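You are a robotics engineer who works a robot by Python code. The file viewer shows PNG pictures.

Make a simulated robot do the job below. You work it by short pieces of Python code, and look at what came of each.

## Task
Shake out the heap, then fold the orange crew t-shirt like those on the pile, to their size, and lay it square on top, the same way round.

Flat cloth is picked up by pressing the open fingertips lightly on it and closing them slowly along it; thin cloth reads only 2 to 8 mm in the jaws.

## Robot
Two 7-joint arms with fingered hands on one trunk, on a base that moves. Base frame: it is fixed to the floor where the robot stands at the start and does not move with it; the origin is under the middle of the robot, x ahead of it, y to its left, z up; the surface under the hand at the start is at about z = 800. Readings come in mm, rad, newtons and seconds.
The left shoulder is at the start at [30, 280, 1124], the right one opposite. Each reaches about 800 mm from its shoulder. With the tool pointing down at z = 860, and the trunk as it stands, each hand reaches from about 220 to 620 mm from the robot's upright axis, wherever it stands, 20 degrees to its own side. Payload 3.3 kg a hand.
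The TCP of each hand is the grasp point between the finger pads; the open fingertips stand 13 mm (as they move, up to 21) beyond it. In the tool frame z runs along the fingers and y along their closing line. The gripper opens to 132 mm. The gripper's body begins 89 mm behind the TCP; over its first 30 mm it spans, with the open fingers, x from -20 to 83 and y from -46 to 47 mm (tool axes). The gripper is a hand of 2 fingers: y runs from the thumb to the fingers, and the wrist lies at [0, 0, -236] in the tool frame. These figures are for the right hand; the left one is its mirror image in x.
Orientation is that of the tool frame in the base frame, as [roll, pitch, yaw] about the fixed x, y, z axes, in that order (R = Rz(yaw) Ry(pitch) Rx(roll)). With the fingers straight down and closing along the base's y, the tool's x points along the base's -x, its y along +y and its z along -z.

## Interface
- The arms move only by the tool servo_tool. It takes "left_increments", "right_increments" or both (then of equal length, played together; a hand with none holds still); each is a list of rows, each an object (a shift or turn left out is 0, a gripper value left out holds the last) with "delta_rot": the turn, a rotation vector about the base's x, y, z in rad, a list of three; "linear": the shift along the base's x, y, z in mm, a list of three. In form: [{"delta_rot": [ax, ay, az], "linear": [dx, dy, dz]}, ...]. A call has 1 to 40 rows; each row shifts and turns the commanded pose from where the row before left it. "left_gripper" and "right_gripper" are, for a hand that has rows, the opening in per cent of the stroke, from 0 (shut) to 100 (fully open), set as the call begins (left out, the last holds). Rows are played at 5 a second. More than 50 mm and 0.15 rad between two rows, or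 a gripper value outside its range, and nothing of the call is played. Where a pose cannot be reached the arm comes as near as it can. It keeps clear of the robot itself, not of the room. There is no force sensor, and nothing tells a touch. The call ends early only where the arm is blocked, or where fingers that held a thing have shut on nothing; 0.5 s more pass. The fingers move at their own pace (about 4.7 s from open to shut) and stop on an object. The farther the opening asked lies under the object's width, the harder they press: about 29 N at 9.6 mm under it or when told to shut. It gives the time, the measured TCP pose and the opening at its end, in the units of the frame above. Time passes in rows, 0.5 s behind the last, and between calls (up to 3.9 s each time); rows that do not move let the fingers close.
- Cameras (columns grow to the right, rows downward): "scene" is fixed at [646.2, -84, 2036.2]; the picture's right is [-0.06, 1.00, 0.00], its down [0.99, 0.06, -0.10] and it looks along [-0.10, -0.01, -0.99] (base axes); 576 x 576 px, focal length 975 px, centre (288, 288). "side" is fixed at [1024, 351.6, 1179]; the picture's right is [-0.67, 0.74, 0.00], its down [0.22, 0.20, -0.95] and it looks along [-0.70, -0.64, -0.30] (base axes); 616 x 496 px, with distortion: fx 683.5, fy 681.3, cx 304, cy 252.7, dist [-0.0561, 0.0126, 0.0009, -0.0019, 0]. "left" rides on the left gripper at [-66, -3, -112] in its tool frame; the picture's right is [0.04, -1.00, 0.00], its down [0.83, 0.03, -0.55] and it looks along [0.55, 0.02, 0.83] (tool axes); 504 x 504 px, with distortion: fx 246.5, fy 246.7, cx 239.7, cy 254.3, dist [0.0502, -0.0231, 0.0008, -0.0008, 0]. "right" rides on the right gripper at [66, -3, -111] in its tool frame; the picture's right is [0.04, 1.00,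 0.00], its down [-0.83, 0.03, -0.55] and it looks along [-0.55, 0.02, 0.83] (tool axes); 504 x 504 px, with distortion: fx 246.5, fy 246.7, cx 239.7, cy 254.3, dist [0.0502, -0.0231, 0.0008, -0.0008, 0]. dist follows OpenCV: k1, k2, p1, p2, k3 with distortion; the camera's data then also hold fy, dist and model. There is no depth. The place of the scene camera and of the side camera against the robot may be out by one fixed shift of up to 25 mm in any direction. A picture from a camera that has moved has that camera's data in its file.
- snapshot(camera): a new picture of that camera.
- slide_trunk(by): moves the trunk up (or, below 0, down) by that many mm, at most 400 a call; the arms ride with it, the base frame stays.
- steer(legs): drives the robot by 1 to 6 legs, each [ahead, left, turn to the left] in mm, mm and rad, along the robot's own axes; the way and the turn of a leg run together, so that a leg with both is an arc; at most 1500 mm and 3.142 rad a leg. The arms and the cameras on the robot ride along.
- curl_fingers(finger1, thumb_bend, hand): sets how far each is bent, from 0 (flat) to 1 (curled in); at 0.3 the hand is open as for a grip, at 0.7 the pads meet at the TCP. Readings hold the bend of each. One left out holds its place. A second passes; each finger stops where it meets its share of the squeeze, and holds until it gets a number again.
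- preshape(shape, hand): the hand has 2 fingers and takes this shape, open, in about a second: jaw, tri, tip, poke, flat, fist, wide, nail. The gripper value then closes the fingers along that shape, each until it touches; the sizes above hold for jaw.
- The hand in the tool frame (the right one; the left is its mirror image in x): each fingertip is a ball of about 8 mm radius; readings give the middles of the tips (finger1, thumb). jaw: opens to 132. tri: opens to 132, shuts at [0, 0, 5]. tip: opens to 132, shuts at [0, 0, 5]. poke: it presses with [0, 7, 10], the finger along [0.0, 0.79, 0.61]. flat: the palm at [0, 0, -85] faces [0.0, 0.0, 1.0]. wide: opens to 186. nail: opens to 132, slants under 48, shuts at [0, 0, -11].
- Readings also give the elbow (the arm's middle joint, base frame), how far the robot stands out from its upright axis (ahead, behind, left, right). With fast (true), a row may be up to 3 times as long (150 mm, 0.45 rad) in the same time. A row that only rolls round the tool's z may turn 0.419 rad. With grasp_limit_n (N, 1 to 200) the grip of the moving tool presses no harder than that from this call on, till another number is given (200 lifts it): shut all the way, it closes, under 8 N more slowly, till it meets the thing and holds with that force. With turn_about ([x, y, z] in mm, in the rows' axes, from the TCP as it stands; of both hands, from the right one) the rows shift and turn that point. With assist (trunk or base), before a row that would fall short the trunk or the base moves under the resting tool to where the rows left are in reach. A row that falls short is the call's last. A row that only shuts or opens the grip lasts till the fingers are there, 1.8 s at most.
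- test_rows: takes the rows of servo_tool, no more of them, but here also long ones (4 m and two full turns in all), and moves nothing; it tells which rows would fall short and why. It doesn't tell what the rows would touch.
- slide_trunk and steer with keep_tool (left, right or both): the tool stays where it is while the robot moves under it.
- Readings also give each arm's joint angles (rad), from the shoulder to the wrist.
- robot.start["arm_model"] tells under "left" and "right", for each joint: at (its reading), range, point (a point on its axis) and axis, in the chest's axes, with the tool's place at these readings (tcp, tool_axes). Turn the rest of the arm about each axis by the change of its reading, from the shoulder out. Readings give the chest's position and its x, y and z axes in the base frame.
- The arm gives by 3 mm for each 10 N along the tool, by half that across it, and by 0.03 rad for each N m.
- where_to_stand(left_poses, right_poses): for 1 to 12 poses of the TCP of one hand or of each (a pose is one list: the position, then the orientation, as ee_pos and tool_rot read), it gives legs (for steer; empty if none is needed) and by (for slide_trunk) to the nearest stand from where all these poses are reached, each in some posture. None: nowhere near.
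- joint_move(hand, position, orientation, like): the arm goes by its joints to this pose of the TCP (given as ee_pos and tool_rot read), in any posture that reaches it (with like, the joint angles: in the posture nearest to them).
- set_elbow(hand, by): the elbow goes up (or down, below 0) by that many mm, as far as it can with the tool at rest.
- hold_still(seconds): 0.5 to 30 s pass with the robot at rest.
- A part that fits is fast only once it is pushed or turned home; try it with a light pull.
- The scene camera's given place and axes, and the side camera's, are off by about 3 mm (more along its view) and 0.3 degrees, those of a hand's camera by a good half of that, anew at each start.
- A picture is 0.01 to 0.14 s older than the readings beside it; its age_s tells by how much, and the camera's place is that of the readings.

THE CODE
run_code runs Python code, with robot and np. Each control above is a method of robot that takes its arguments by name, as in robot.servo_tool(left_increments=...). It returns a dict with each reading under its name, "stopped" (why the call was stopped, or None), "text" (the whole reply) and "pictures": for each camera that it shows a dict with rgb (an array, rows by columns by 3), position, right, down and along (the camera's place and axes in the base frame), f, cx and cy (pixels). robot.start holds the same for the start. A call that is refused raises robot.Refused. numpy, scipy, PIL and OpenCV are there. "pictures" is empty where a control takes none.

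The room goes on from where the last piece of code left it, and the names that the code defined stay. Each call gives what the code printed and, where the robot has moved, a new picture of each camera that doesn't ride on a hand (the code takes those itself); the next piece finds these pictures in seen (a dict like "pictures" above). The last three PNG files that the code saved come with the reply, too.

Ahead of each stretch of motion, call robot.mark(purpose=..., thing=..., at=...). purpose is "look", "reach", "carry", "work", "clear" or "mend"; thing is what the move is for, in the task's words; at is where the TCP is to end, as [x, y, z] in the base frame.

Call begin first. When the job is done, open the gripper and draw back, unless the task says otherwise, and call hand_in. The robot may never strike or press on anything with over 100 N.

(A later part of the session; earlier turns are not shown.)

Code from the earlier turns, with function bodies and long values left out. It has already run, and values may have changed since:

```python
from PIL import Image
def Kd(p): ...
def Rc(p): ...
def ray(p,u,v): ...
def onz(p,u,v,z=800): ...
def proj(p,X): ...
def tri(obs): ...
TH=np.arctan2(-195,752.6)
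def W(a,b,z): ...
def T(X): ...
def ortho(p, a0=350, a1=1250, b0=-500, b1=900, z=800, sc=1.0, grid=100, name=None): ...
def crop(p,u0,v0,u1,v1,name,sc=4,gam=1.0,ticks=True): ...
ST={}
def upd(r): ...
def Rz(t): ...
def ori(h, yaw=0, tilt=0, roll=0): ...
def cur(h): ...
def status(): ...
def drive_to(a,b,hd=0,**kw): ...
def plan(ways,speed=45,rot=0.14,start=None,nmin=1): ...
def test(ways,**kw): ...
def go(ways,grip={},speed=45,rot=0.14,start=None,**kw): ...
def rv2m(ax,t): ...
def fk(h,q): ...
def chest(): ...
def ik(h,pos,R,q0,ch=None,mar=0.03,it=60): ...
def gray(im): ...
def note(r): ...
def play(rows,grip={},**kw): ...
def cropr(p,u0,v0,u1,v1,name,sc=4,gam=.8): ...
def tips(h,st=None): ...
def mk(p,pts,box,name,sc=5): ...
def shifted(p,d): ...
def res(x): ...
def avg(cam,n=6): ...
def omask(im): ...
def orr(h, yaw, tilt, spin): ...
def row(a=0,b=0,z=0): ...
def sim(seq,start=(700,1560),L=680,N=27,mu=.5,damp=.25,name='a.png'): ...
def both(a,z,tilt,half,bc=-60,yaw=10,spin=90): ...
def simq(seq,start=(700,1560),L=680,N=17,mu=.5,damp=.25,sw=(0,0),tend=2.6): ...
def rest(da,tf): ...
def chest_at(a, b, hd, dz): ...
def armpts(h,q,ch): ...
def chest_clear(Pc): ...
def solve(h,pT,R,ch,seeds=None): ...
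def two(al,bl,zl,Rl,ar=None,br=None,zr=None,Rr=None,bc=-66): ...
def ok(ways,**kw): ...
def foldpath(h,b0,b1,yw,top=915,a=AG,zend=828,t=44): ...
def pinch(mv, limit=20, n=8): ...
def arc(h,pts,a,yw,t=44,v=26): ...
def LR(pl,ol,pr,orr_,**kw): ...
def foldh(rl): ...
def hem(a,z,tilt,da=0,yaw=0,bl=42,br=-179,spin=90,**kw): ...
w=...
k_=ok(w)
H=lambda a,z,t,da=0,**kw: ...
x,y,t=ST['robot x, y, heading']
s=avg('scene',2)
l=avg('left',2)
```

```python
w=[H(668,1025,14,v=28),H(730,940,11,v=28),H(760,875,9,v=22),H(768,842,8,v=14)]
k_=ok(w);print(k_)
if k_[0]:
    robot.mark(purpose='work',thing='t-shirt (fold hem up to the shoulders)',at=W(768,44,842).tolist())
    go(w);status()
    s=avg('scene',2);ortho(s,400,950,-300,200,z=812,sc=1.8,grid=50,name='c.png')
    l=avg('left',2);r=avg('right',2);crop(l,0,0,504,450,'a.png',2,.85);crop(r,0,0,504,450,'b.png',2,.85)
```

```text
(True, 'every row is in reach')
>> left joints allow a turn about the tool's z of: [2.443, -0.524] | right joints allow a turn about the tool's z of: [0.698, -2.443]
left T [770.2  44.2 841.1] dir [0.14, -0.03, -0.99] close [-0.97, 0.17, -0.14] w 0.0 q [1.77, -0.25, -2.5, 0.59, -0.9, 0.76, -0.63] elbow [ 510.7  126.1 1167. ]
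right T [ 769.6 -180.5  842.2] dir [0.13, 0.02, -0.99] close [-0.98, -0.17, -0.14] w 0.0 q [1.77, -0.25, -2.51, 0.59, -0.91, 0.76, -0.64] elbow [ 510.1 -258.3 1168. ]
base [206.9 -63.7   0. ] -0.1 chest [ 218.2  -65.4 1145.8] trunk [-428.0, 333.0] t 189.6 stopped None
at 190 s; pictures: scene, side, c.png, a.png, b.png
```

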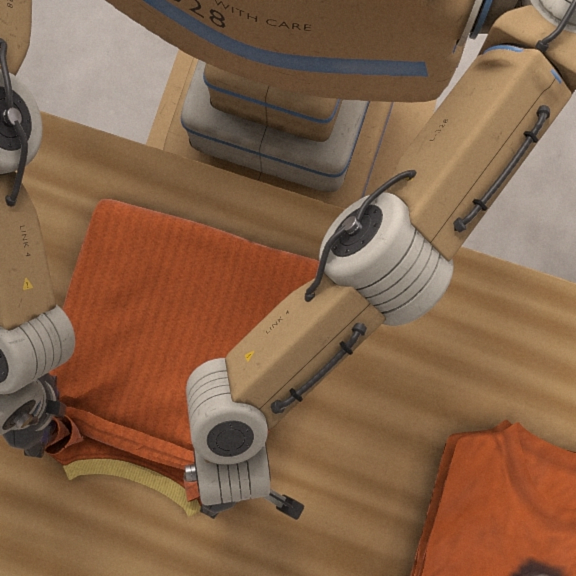

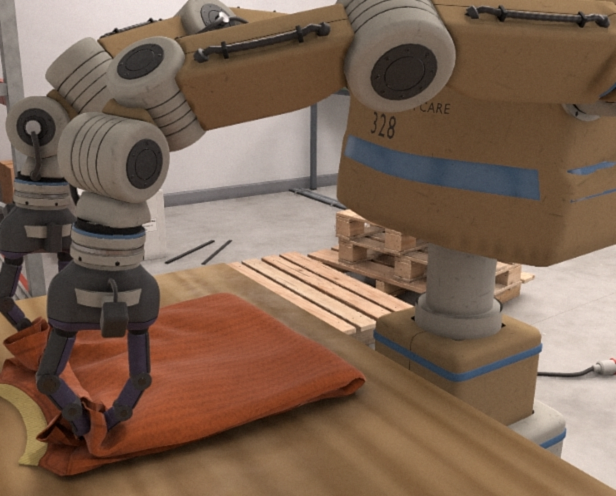

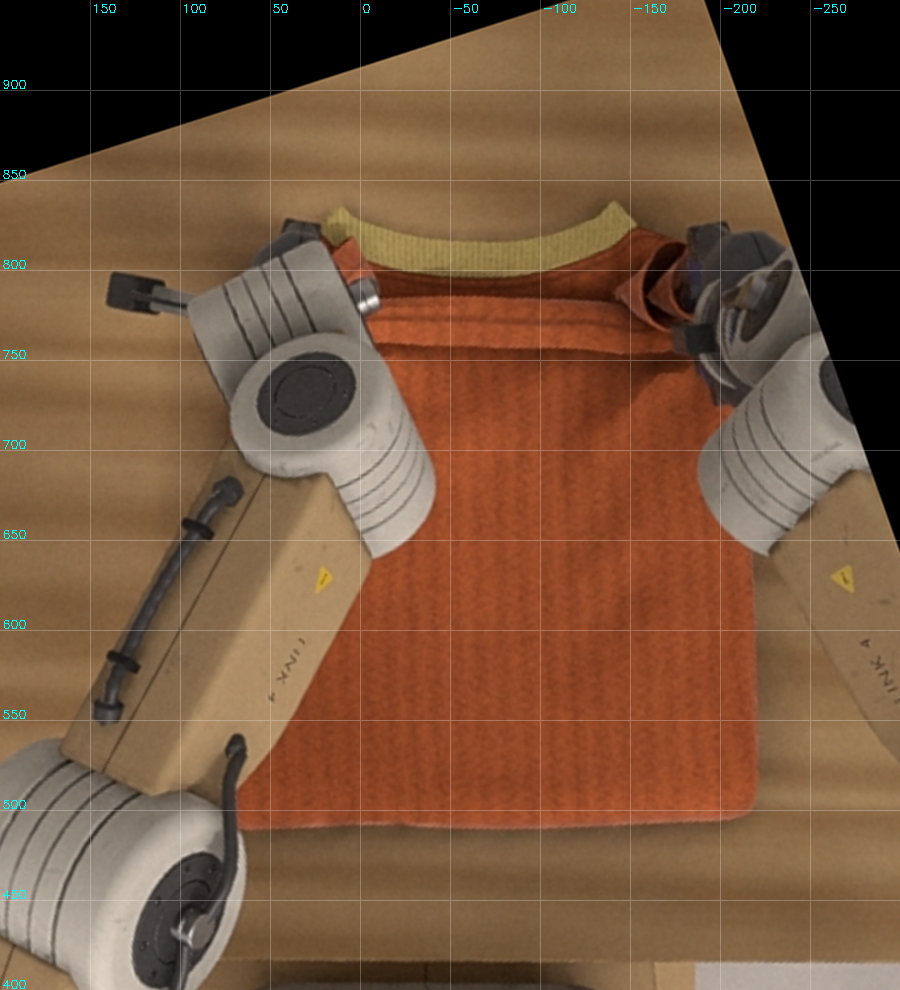

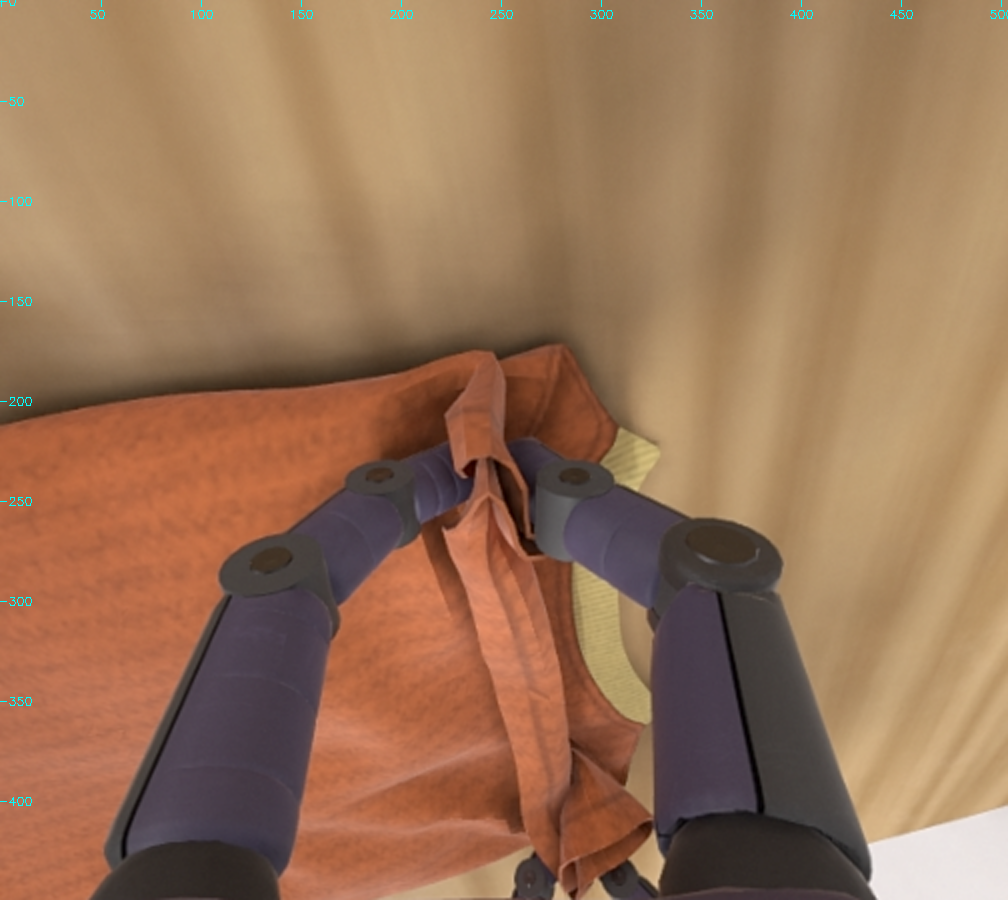

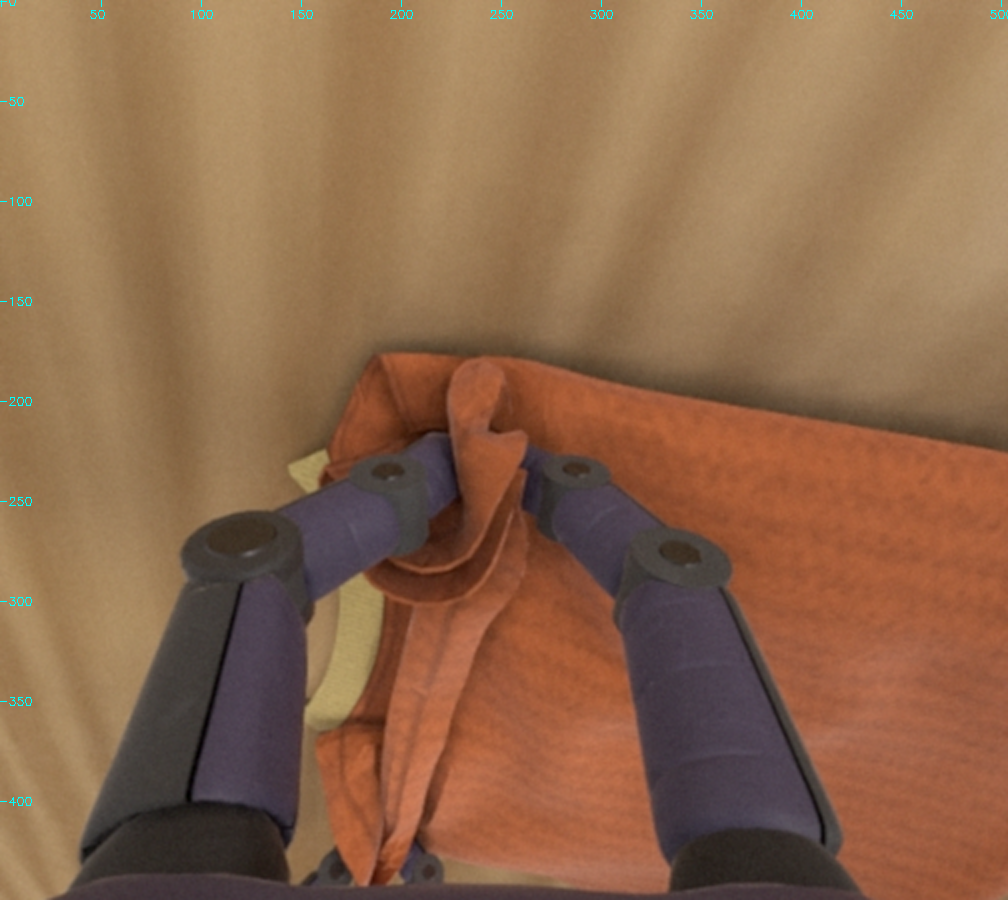

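```python
w=[H(763,841,8,n=3),H(785,846,15,v=11),H(805,850,22,v=11),H(800,900,25,v=25)]
w+=[dict({'left':((640,50,1000),orr('left',-10,15,90)),'right':((640,-187,1000),orr('right',10,15,90))})]
k_=ok(w);print(k_)
if k_[0]:
    robot.mark(purpose='clear',thing='t-shirt',at=W(640,50,1000).tolist())
    go(w,grip={'left':26,'right':26});status()
    s=avg('scene',2);ortho(s,400,950,-300,200,z=815,sc=1.8,grid=50,name='c.png')
    l=avg('left',2);r=avg('right',2);crop(l,0,0,504,450,'a.png',2,.85);crop(r,0,0,504,450,'b.png',2,.85)
```

```text
(True, 'every row is in reach')
>> left joints allow a turn about the tool's z of: [2.967, -3.142] | right joints allow a turn about the tool's z of: [3.142, -2.967]
left T [ 638.5   49.1 1001. ] dir [0.25, -0.04, -0.97] close [-0.95, 0.17, -0.26] w 34.1 q [2.28, 0.2, -1.89, 1.73, -1.23, 0.35, -0.2] elbow [ 467.  247. 1318.]
right T [ 638.6 -188.9 1000.6] dir [0.26, 0.04, -0.97] close [-0.95, -0.17, -0.26] w 34.3 q [2.27, 0.23, -1.89, 1.76, -1.23, 0.34, -0.22] elbow [ 466.1 -387.5 1317. ]
base [206.9 -63.7   0. ] -0.1 chest [ 217.1  -65.5 1145.6] trunk [-428.0, 333.0] t 194.4 stopped None
at 194 s; pictures: scene, side, c.png, a.png, b.png
```

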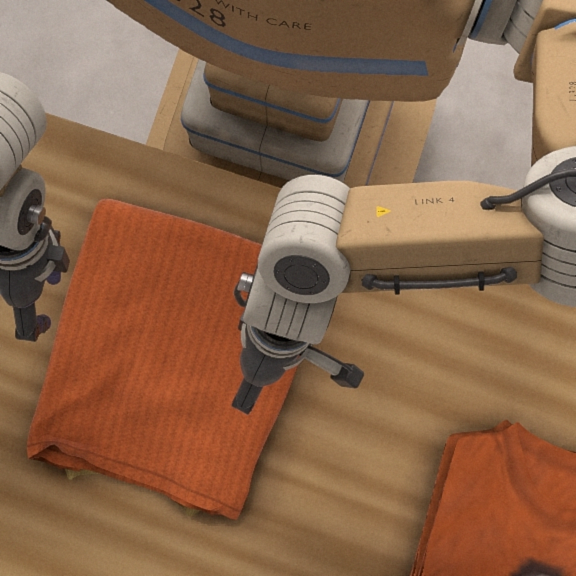

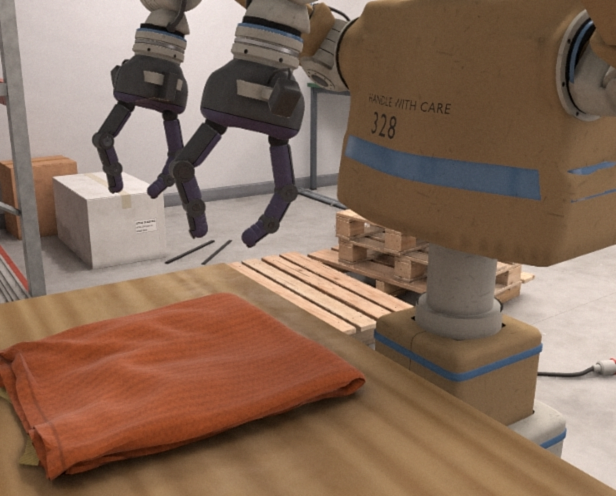

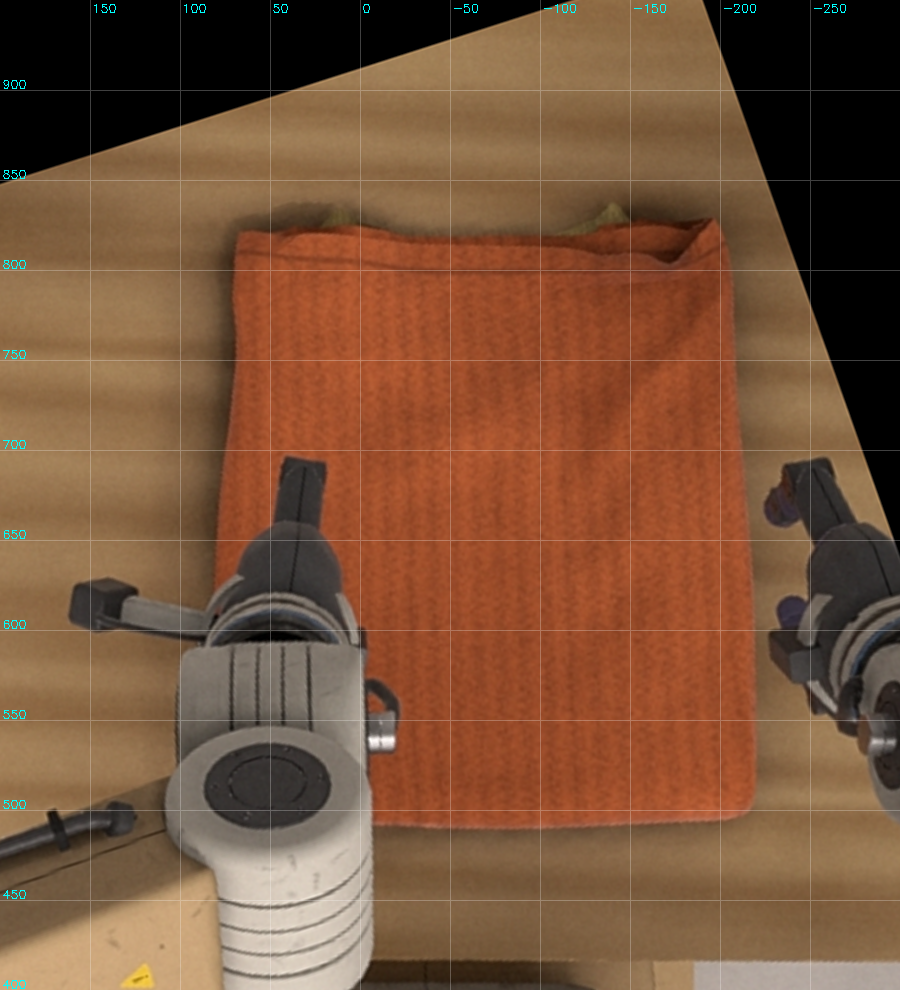

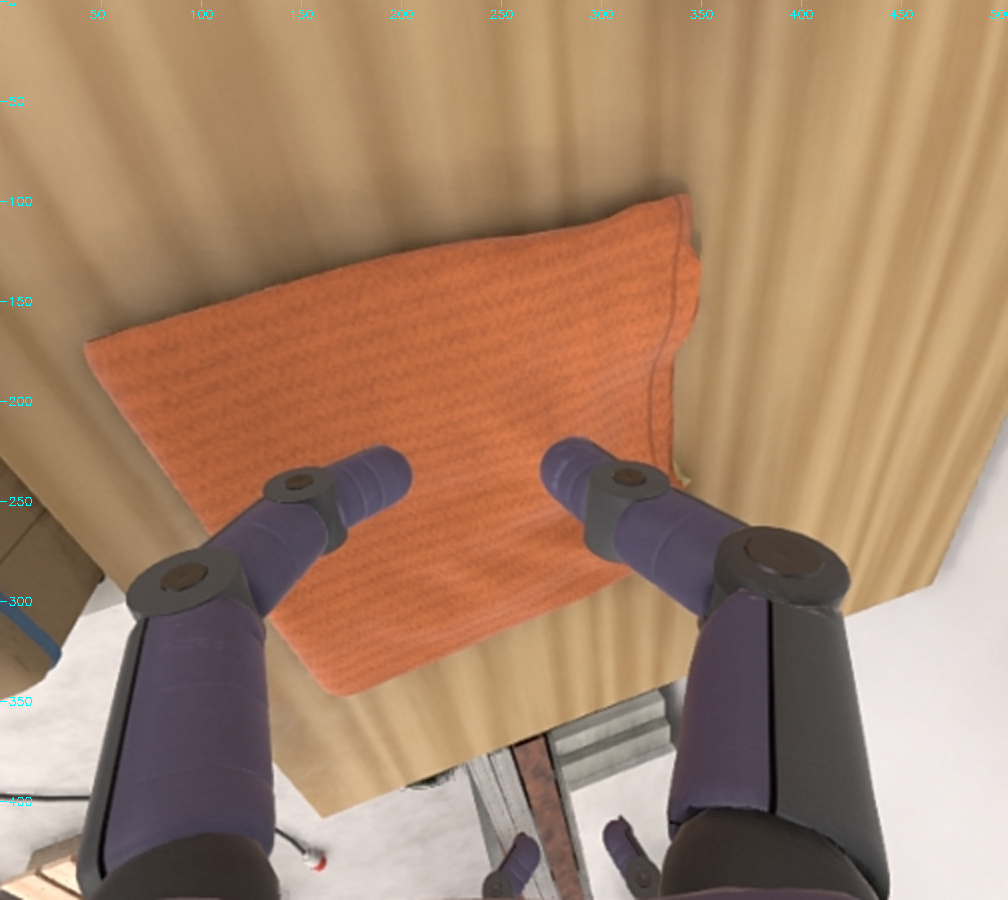

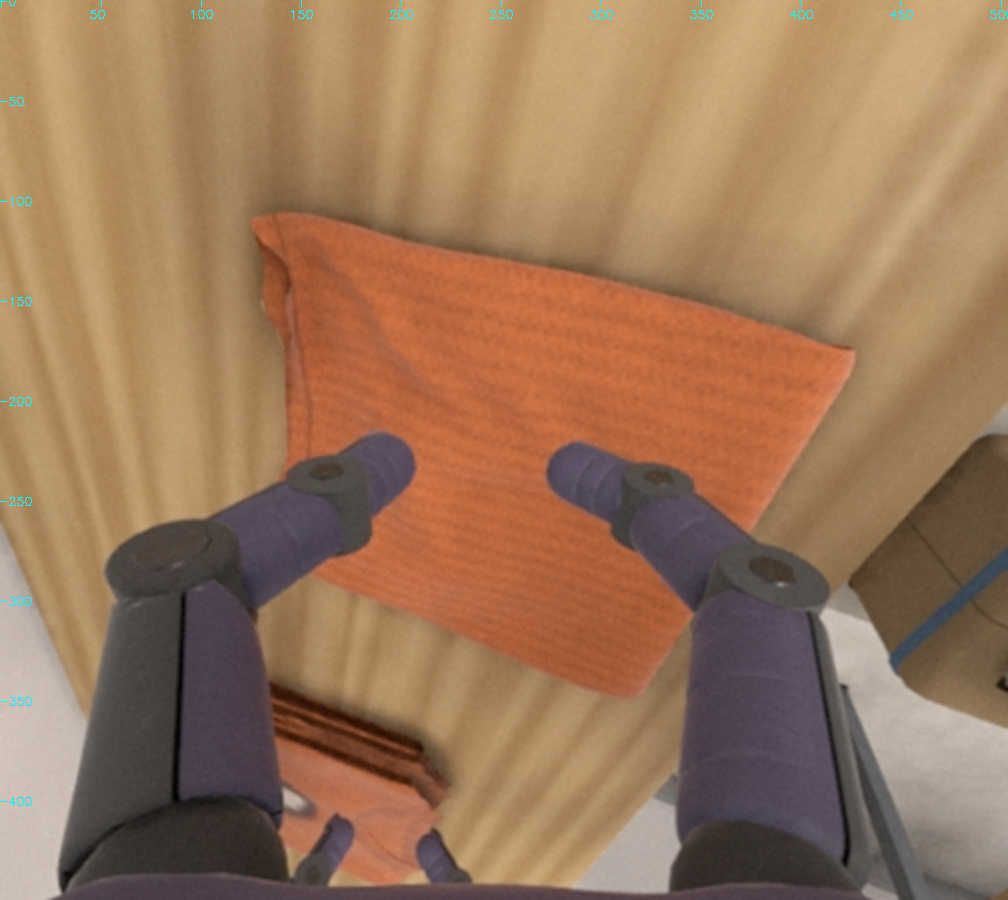

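```python
sd=avg('side',3)
for n,ob in {'fold L':[(l,43,171),(sd,365,381),(r,316,349)],'fold R':[(r,426,175),(s,101,200),(l,165,346)],'hem L':[(l,342,97),(s,237,518),(sd,50,478)],'hem R':[(r,126,108),(s,28,455)]}.items():
    X,e=tri(ob);print(n,T(X),e)
ims=[ortho(p,450,880,-270,140,z=814,sc=1.4,grid=50) for p in (l,r)];Image.fromarray(np.hstack(ims)).save('a.png')
crop(sd,0,280,400,496,'b.png',3.5,.7)
```

```text
fold L [494.   81.2 818.5] [0.9, 2.3, 2.3]
fold R [ 499.3 -215.2  817.4] [0.9, 1.3, 0.5]
hem L [819.4  69.9 813.6] [3.3, 2.1, 1.7]
hem R [ 824.9 -196.9  824.1] [1.5, 1.5]
at 194 s; pictures: a.png, b.png
```

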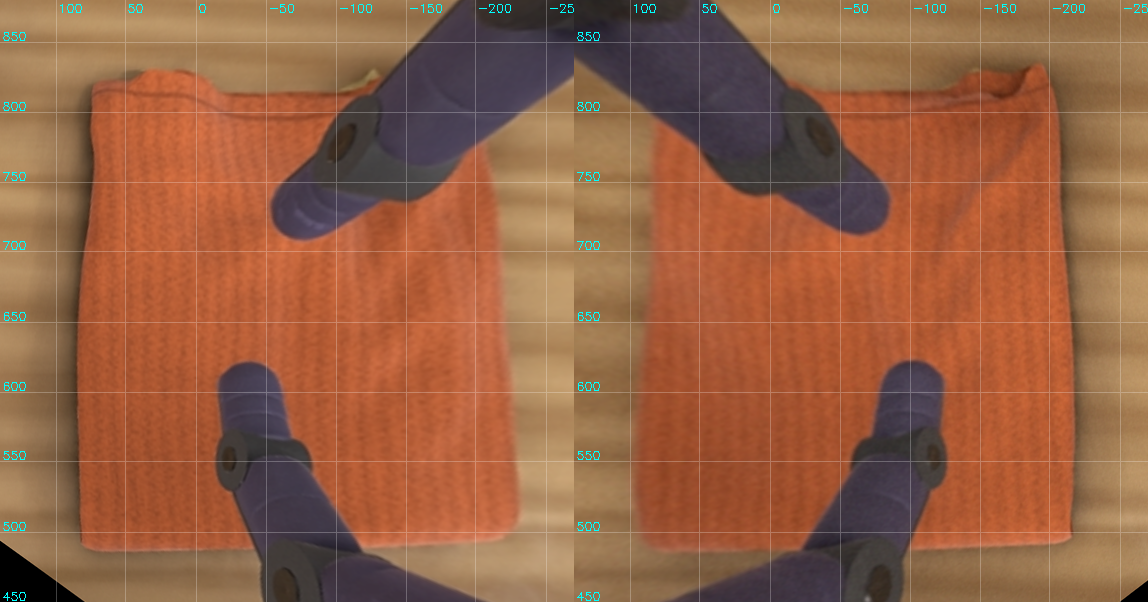

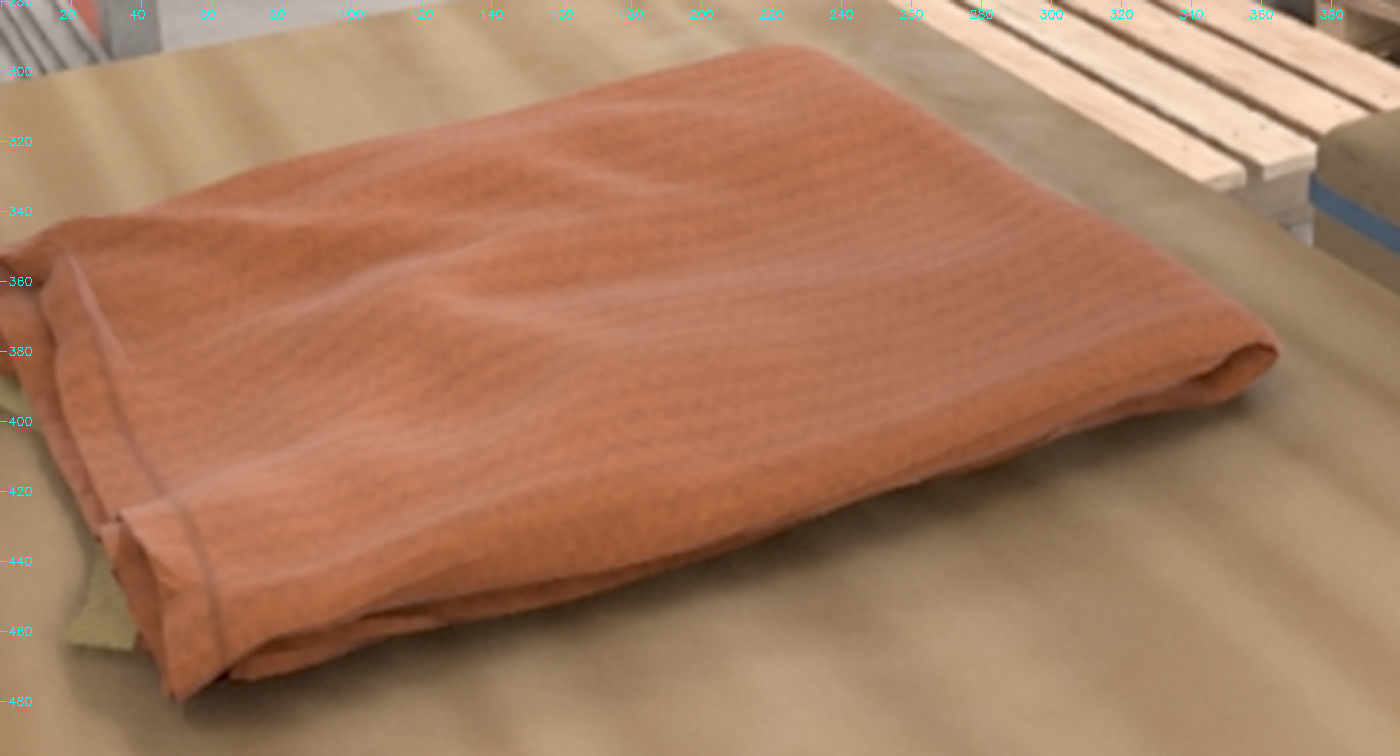

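```python
def PK(a,z,t,da=0,dz=0,db=0,yaw=8,bl=53,br=-187,ar=3,**kw): return dict({'left':((a+da,bl+db,z+dz),orr('left',-yaw,t,90)),'right':((a+da+ar,br+db,z+dz),orr('right',yaw,t,90))},**kw)
for back in (0,40,70):
  for dz in (0,-100):
    w=[PK(505,900,25,back,dz),PK(502,830,28,back,dz),PK(511,819,28,back,dz)]
    w2=[PK(530,950,25,back,dz),PK(560,1100,30,back,dz),PK(560,1200,38,back,dz)]
    print(back,dz,ok(w)[0],ok(w+w2)[1][:230])
```

```text
0 0 False left hand would fall short: row 4 (row 4: joint 4 at its end (1 is at the shoulder); short by 5.0 mm and 0.0 rad; another posture of the arm reaches the last pose; with a | right hand would fall short: row 4 (row 4: joint 4 at its
0 -100 True every row is in reach
40 0 True every row is in reach
40 -100 True every row is in reach
70 0 True every row is in reach
70 -100 True every row is in reach
at 194 s; pictures: scene, side
```

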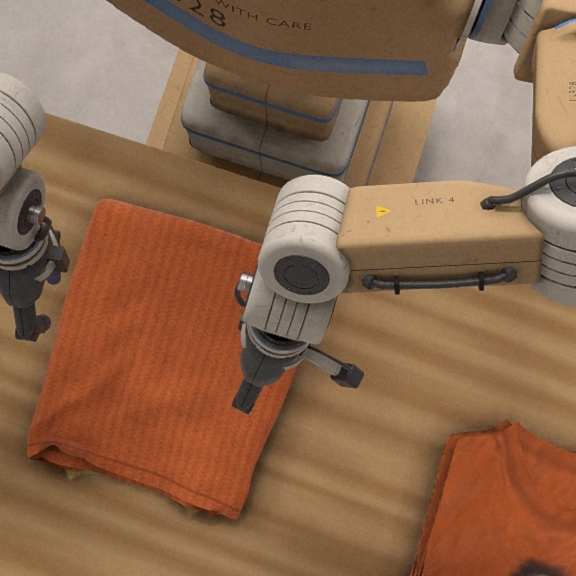

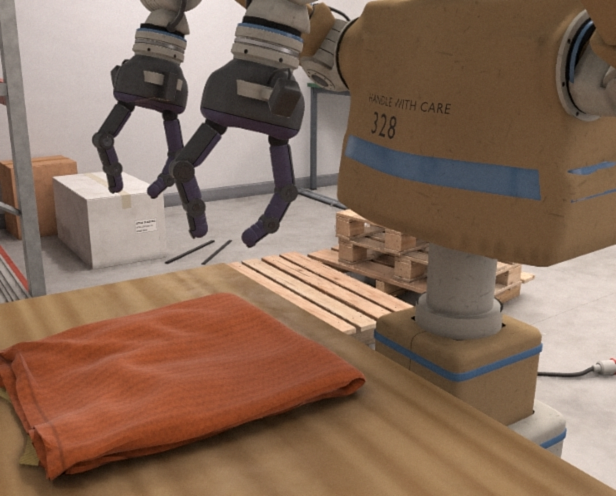

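```python
DR=60
for dz in (0,-50,-90):
  for te in (32,38,45):
    w=[PK(505,890,18,0,dz),PK(502,830,28,0,dz),PK(511,819,28,0,dz)]
    w2=[PK(525,950,18,0,dz),PK(530,1100,22,0,dz),PK(525,1205,30,0,dz)]
    w3=[PK(625,1160,35,-DR,dz),PK(700,1095,35,-DR,dz),PK(800,1000,te,-DR,dz),PK(890,915,te,-DR,dz),PK(935,880,te,-DR,dz),PK(965,886,te+10,-DR,dz)]
    print(dz,te,ok(w)[0],ok(w+w2)[0],ok(w+w2+w3,speed=70,rot=.2)[1][:150])
```

```text
0 32 True True every row is in reach
0 38 True True every row is in reach
0 45 True True every row is in reach
-50 32 True True every row is in reach
-50 38 True True every row is in reach
-50 45 True True every row is in reach
-90 32 True True left hand would fall short: row 21, 22 (row 21: joint 3 at its end (1 is at the shoulder); short by 5.0 mm and 0.0 rad; another posture of the arm rea
-90 38 True True every row is in reach
-90 45 True True every row is in reach
at 194 s; pictures: scene, side
```

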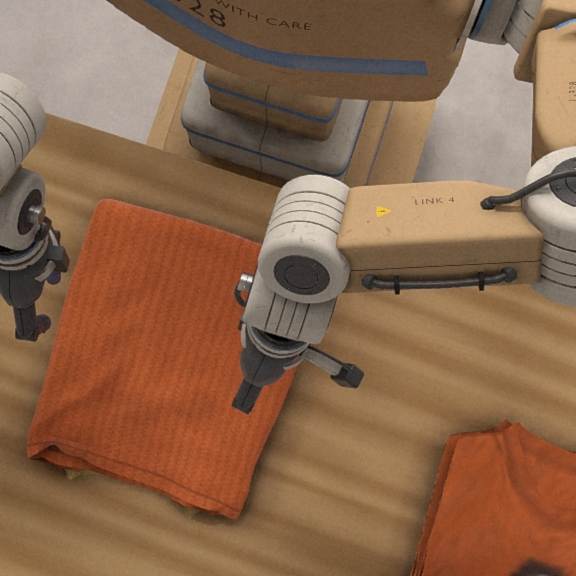

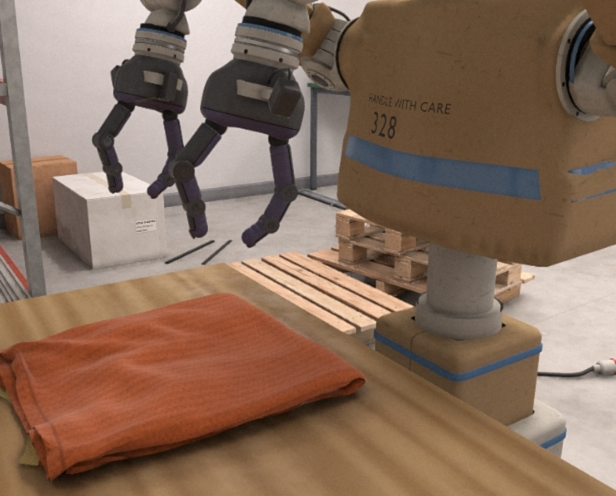

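```python
def PK(a,z,t,da=0,dz=0,db=0,yaw=5,bl=47,br=-181,ar=3,**kw): return dict({'left':((a+da,bl+db,z+dz),orr('left',-yaw,t,90)),'right':((a+da+ar,br+db,z+dz),orr('right',yaw,t,90))},**kw)
w=[PK(505,890,18),PK(498,848,27,v=22),PK(499,831,28,v=9)]
k_=ok(w+[PK(511,819,28)]);print(k_)
if k_[0]:
    robot.mark(purpose='reach',thing='folded t-shirt',at=W(510,47,819).tolist())
    go(w,grip={'left':38,'right':38});status();print([T(x) for h in('left','right') for x in tips(h)])
    l=avg('left',2);r=avg('right',2);sd=avg('side',2);crop(l,100,100,400,380,'a.png',2.6,.85);crop(r,100,100,400,380,'b.png',2.6,.85);crop(sd,180,240,430,420,'c.png',4,.7)
```

```text
(False, "left hand would fall short: row 6 (row 6: the arm would meet the robot's body; short by 7.0 mm and 0.017 rad; another posture of the arm reaches the last pose; with assis | right hand would fall short: row 8 (row 8: the arm would meet the robot's body; short by 4.0 mm and 0.0 rad; another posture of the arm reaches the last pose; with assist")
at 194 s; pictures: scene, side
```

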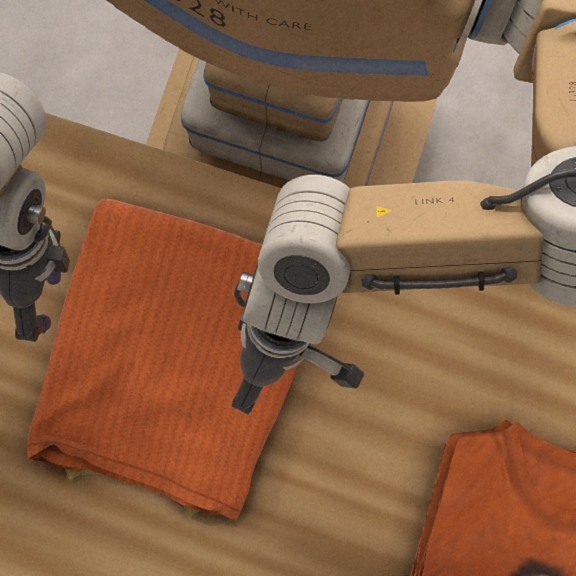

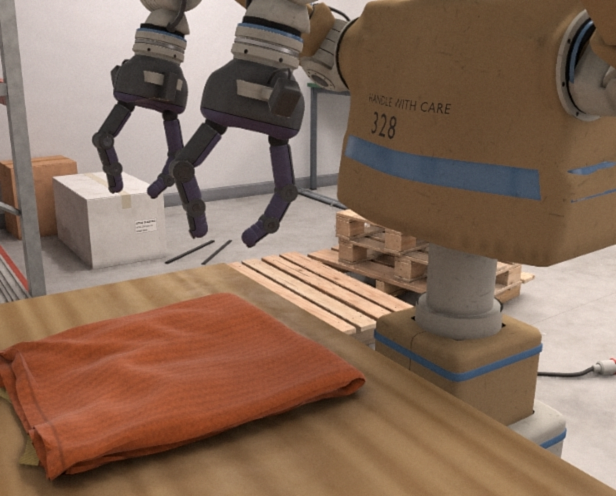

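```python
robot.mark(purpose='reach',thing='folded t-shirt',at=W(510,47,819).tolist())
note(drive_to(160,-66))
k_=ok(w+[PK(511,819,28)]);print(k_)
if k_[0]:
    go(w,grip={'left':38,'right':38});status();print([T(x) for h in('left','right') for x in tips(h)])
    l=avg('left',2);r=avg('right',2);sd=avg('side',2);crop(l,100,100,400,380,'a.png',2.6,.85);crop(r,100,100,400,380,'b.png',2.6,.85);crop(sd,180,240,430,420,'c.png',4,.7)
```

```text
(True, 'every row is in reach')
>> left joints allow a turn about the tool's z of: [3.665, -2.269] | right joints allow a turn about the tool's z of: [2.269, -3.665]
left T [498.9  47.2 830.9] dir [0.47, -0.04, -0.88] close [-0.88, 0.07, -0.47] w 49.9 q [1.98, -0.08, -2.13, 2.31, -1.2, -0.49, 0.68] elbow [ 459.9  166.7 1235. ]
right T [ 503.2 -179.9  831.9] dir [0.46, 0.04, -0.89] close [-0.88, -0.08, -0.46] w 50.4 q [1.98, -0.06, -2.13, 2.3, -1.19, -0.48, 0.64] elbow [ 460.8 -307.2 1235. ]
base [158.3 -68.2   0. ] 0.0 chest [ 169.1  -67.2 1145.7] trunk [-428.0, 333.0] t 198.5 stopped None
[array([472. ,  49.3, 810.8]), array([530.3,  44.4, 842.2]), array([ 476.1, -182.1,  812.1]), array([ 535.4, -176.8,  843. ])]
at 199 s; pictures: scene, side, a.png, b.png, c.png
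```

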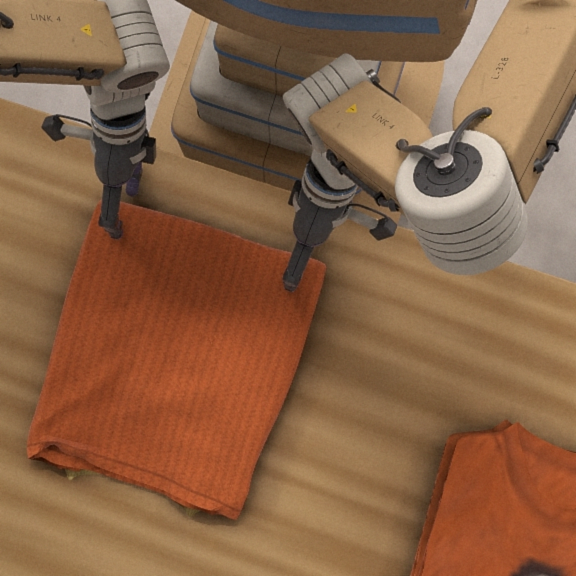

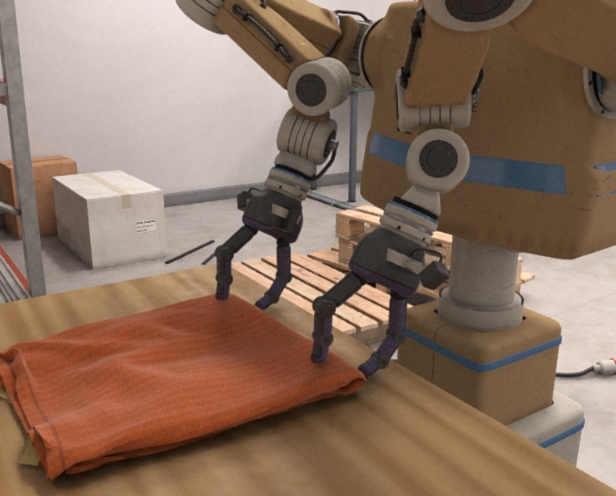

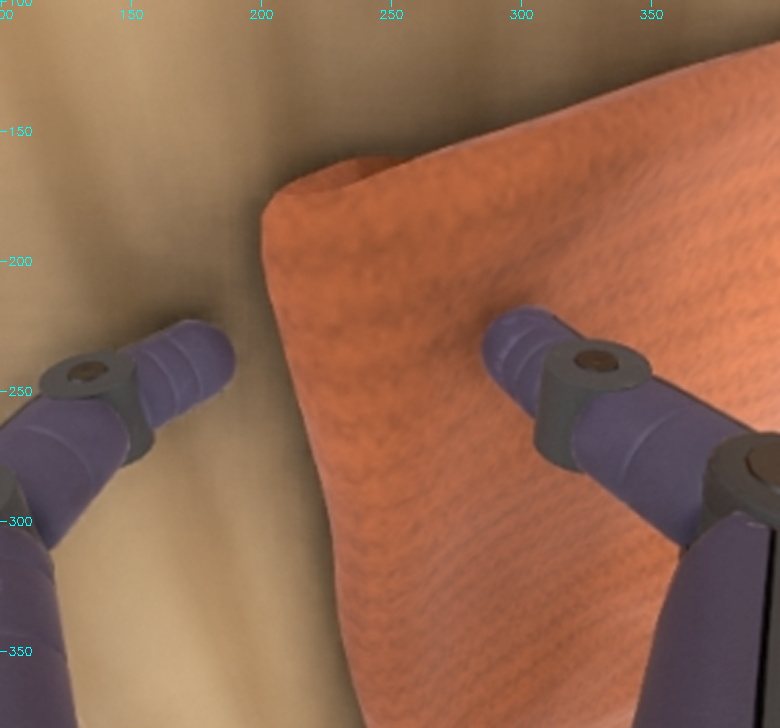

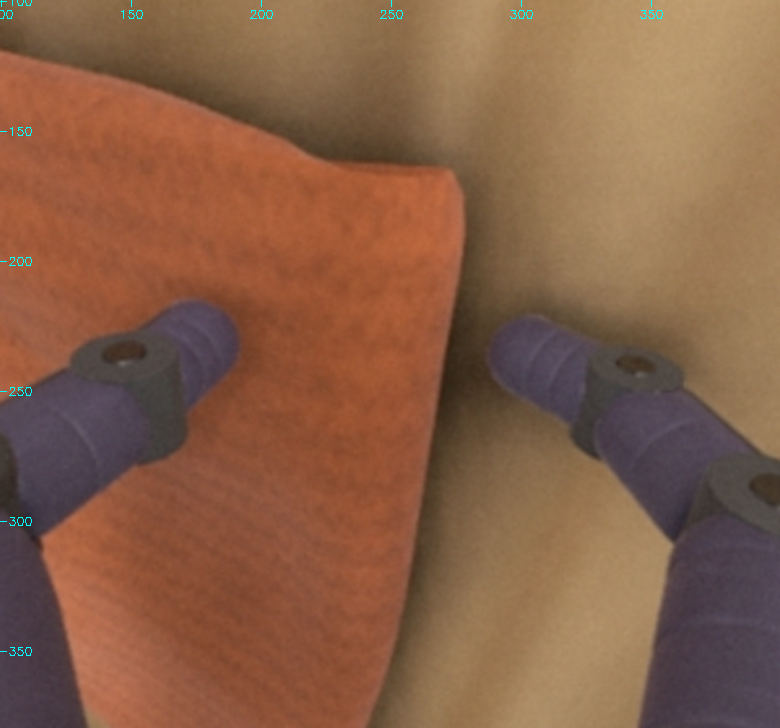

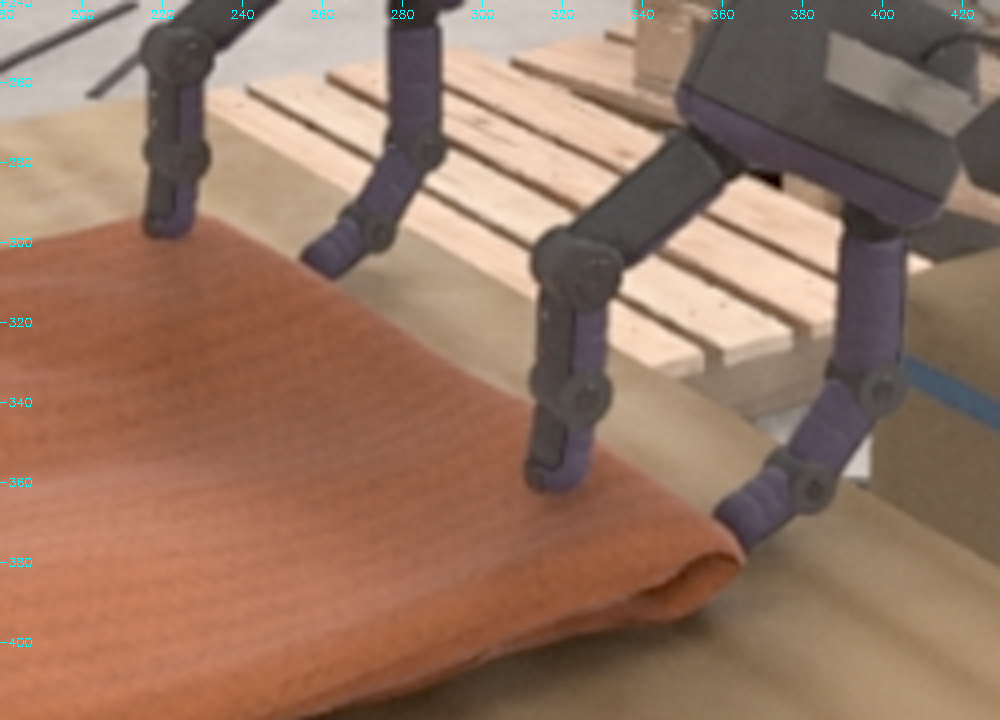

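```python
n=8;rows={'left':[row(13/n,0,-11.5/n)]*n+[row()]*4,'right':[row(13/n,0,-12.5/n)]*n+[row()]*4}
play(rows,{'left':0,'right':0},grasp_limit_n=24);status();print([T(x) for h in('left','right') for x in tips(h)])
l=avg('left',2);r=avg('right',2);sd=avg('side',2);crop(l,100,100,400,380,'a.png',2.6,.85);crop(r,100,100,400,380,'b.png',2.6,.85);crop(sd,180,240,430,420,'c.png',4,.7)
```

```text
>> left joints allow a turn about the tool's z of: [3.491, -2.443] | right joints allow a turn about the tool's z of: [2.443, -3.491]
left T [512.   47.3 820. ] dir [0.47, -0.04, -0.88] close [-0.88, 0.07, -0.47] w 1.8 q [1.94, -0.04, -2.16, 2.25, -1.17, -0.51, 0.59] elbow [ 464.7  176.2 1223. ]
right T [ 517.  -179.5  820. ] dir [0.47, 0.04, -0.88] close [-0.88, -0.08, -0.47] w 1.3 q [1.93, -0.03, -2.15, 2.22, -1.16, -0.51, 0.55] elbow [ 466.  -315.2 1222. ]
base [158.3 -68.2   0. ] 0.0 chest [ 168.8  -67.  1145.7] trunk [-428.0, 333.0] t 201.1 stopped None
[array([505.4,  47.8, 809.2]), array([521.4,  46.1, 819.5]), array([ 508.9, -180.6,  810.5]), array([ 525.4, -178.1,  818.5])]
at 201 s; pictures: scene, side, a.png, b.png, c.png
```

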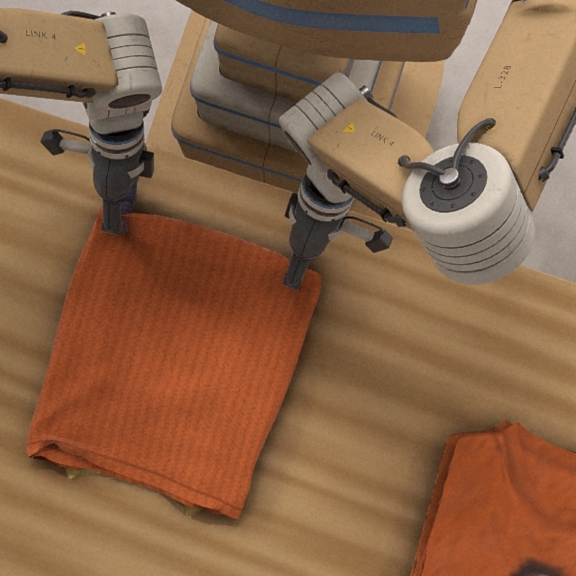

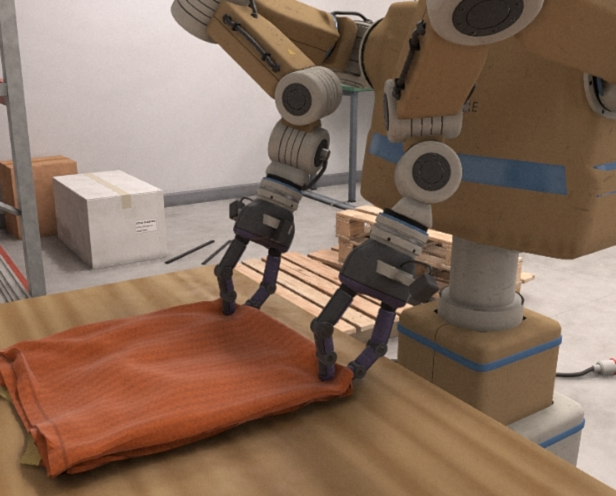

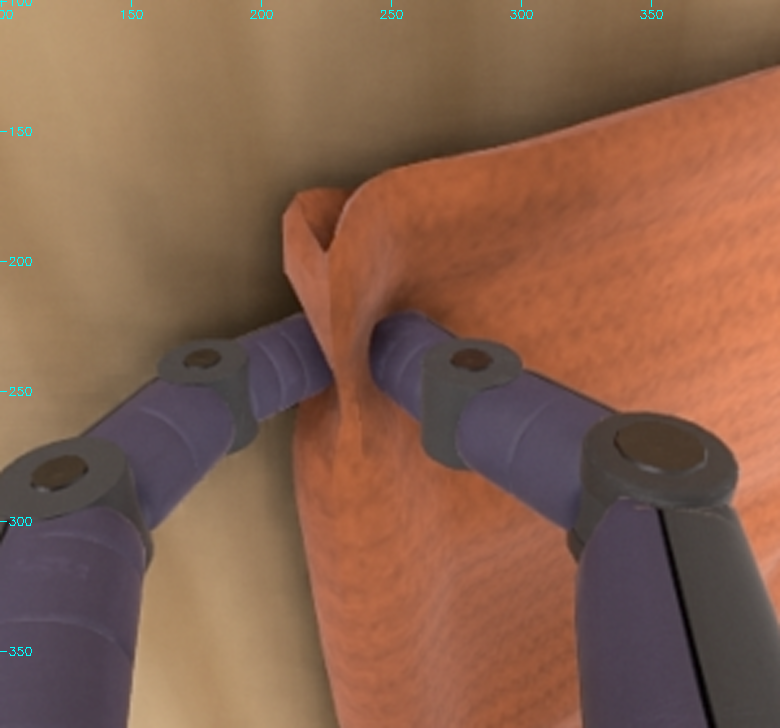

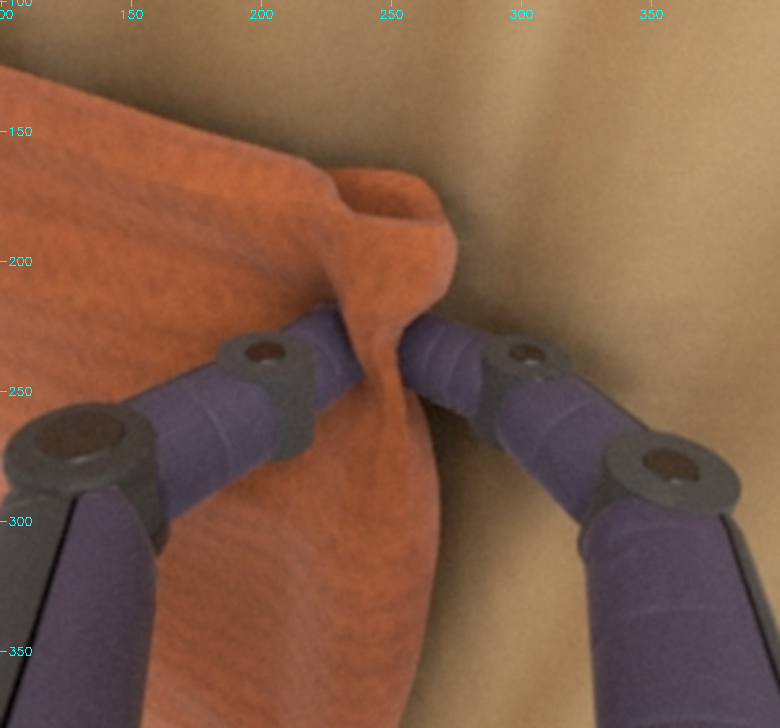

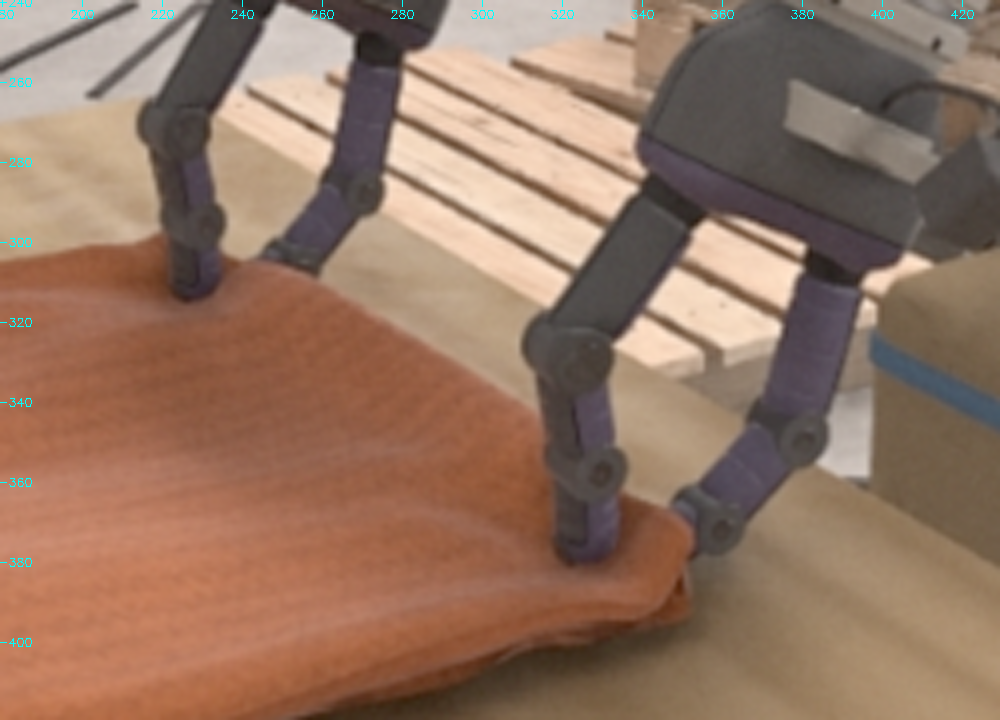

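```python
PK2=lambda a,z,t,**kw: PK(a,z,t,bl=47,br=-180,ar=0,**kw)
w1=[PK(514,870,26,bl=47,br=-180,ar=3,v=15),PK2(512,980,22,v=25)]
w2=[PK2(495,1110,24,v=25),PK2(475,1205,30,v=20)]
k_=ok(w1+w2);print(k_)
if k_[0]:
    robot.mark(purpose='carry',thing='folded t-shirt',at=W(475,47,1205).tolist())
    go(w1);status()
    l=avg('left',2);r=avg('right',2);sd=avg('side',2);crop(l,60,60,460,420,'a.png',2.2,.85);crop(r,40,60,440,420,'b.png',2.2,.85)
```

```text
(True, 'every row is in reach')
>> left joints allow a turn about the tool's z of: [3.316, -2.618] | right joints allow a turn about the tool's z of: [2.618, -3.316]
left T [512.1  46.6 980.3] dir [0.38, -0.03, -0.93] close [-0.92, 0.08, -0.38] w 1.6 q [2.37, 0.21, -1.83, 2.25, -1.18, 0.15, 0.38] elbow [ 401.3  245.5 1339. ]
right T [ 511.6 -180.3  978.6] dir [0.38, 0.03, -0.93] close [-0.92, -0.09, -0.38] w 1.3 q [2.36, 0.2, -1.82, 2.25, -1.18, 0.15, 0.38] elbow [ 402.7 -378.1 1338. ]
base [158.3 -68.2   0. ] 0.0 chest [ 169.2  -67.2 1144.9] trunk [-428.0, 333.0] t 203.5 stopped None
at 204 s; pictures: scene, side, a.png, b.png
```

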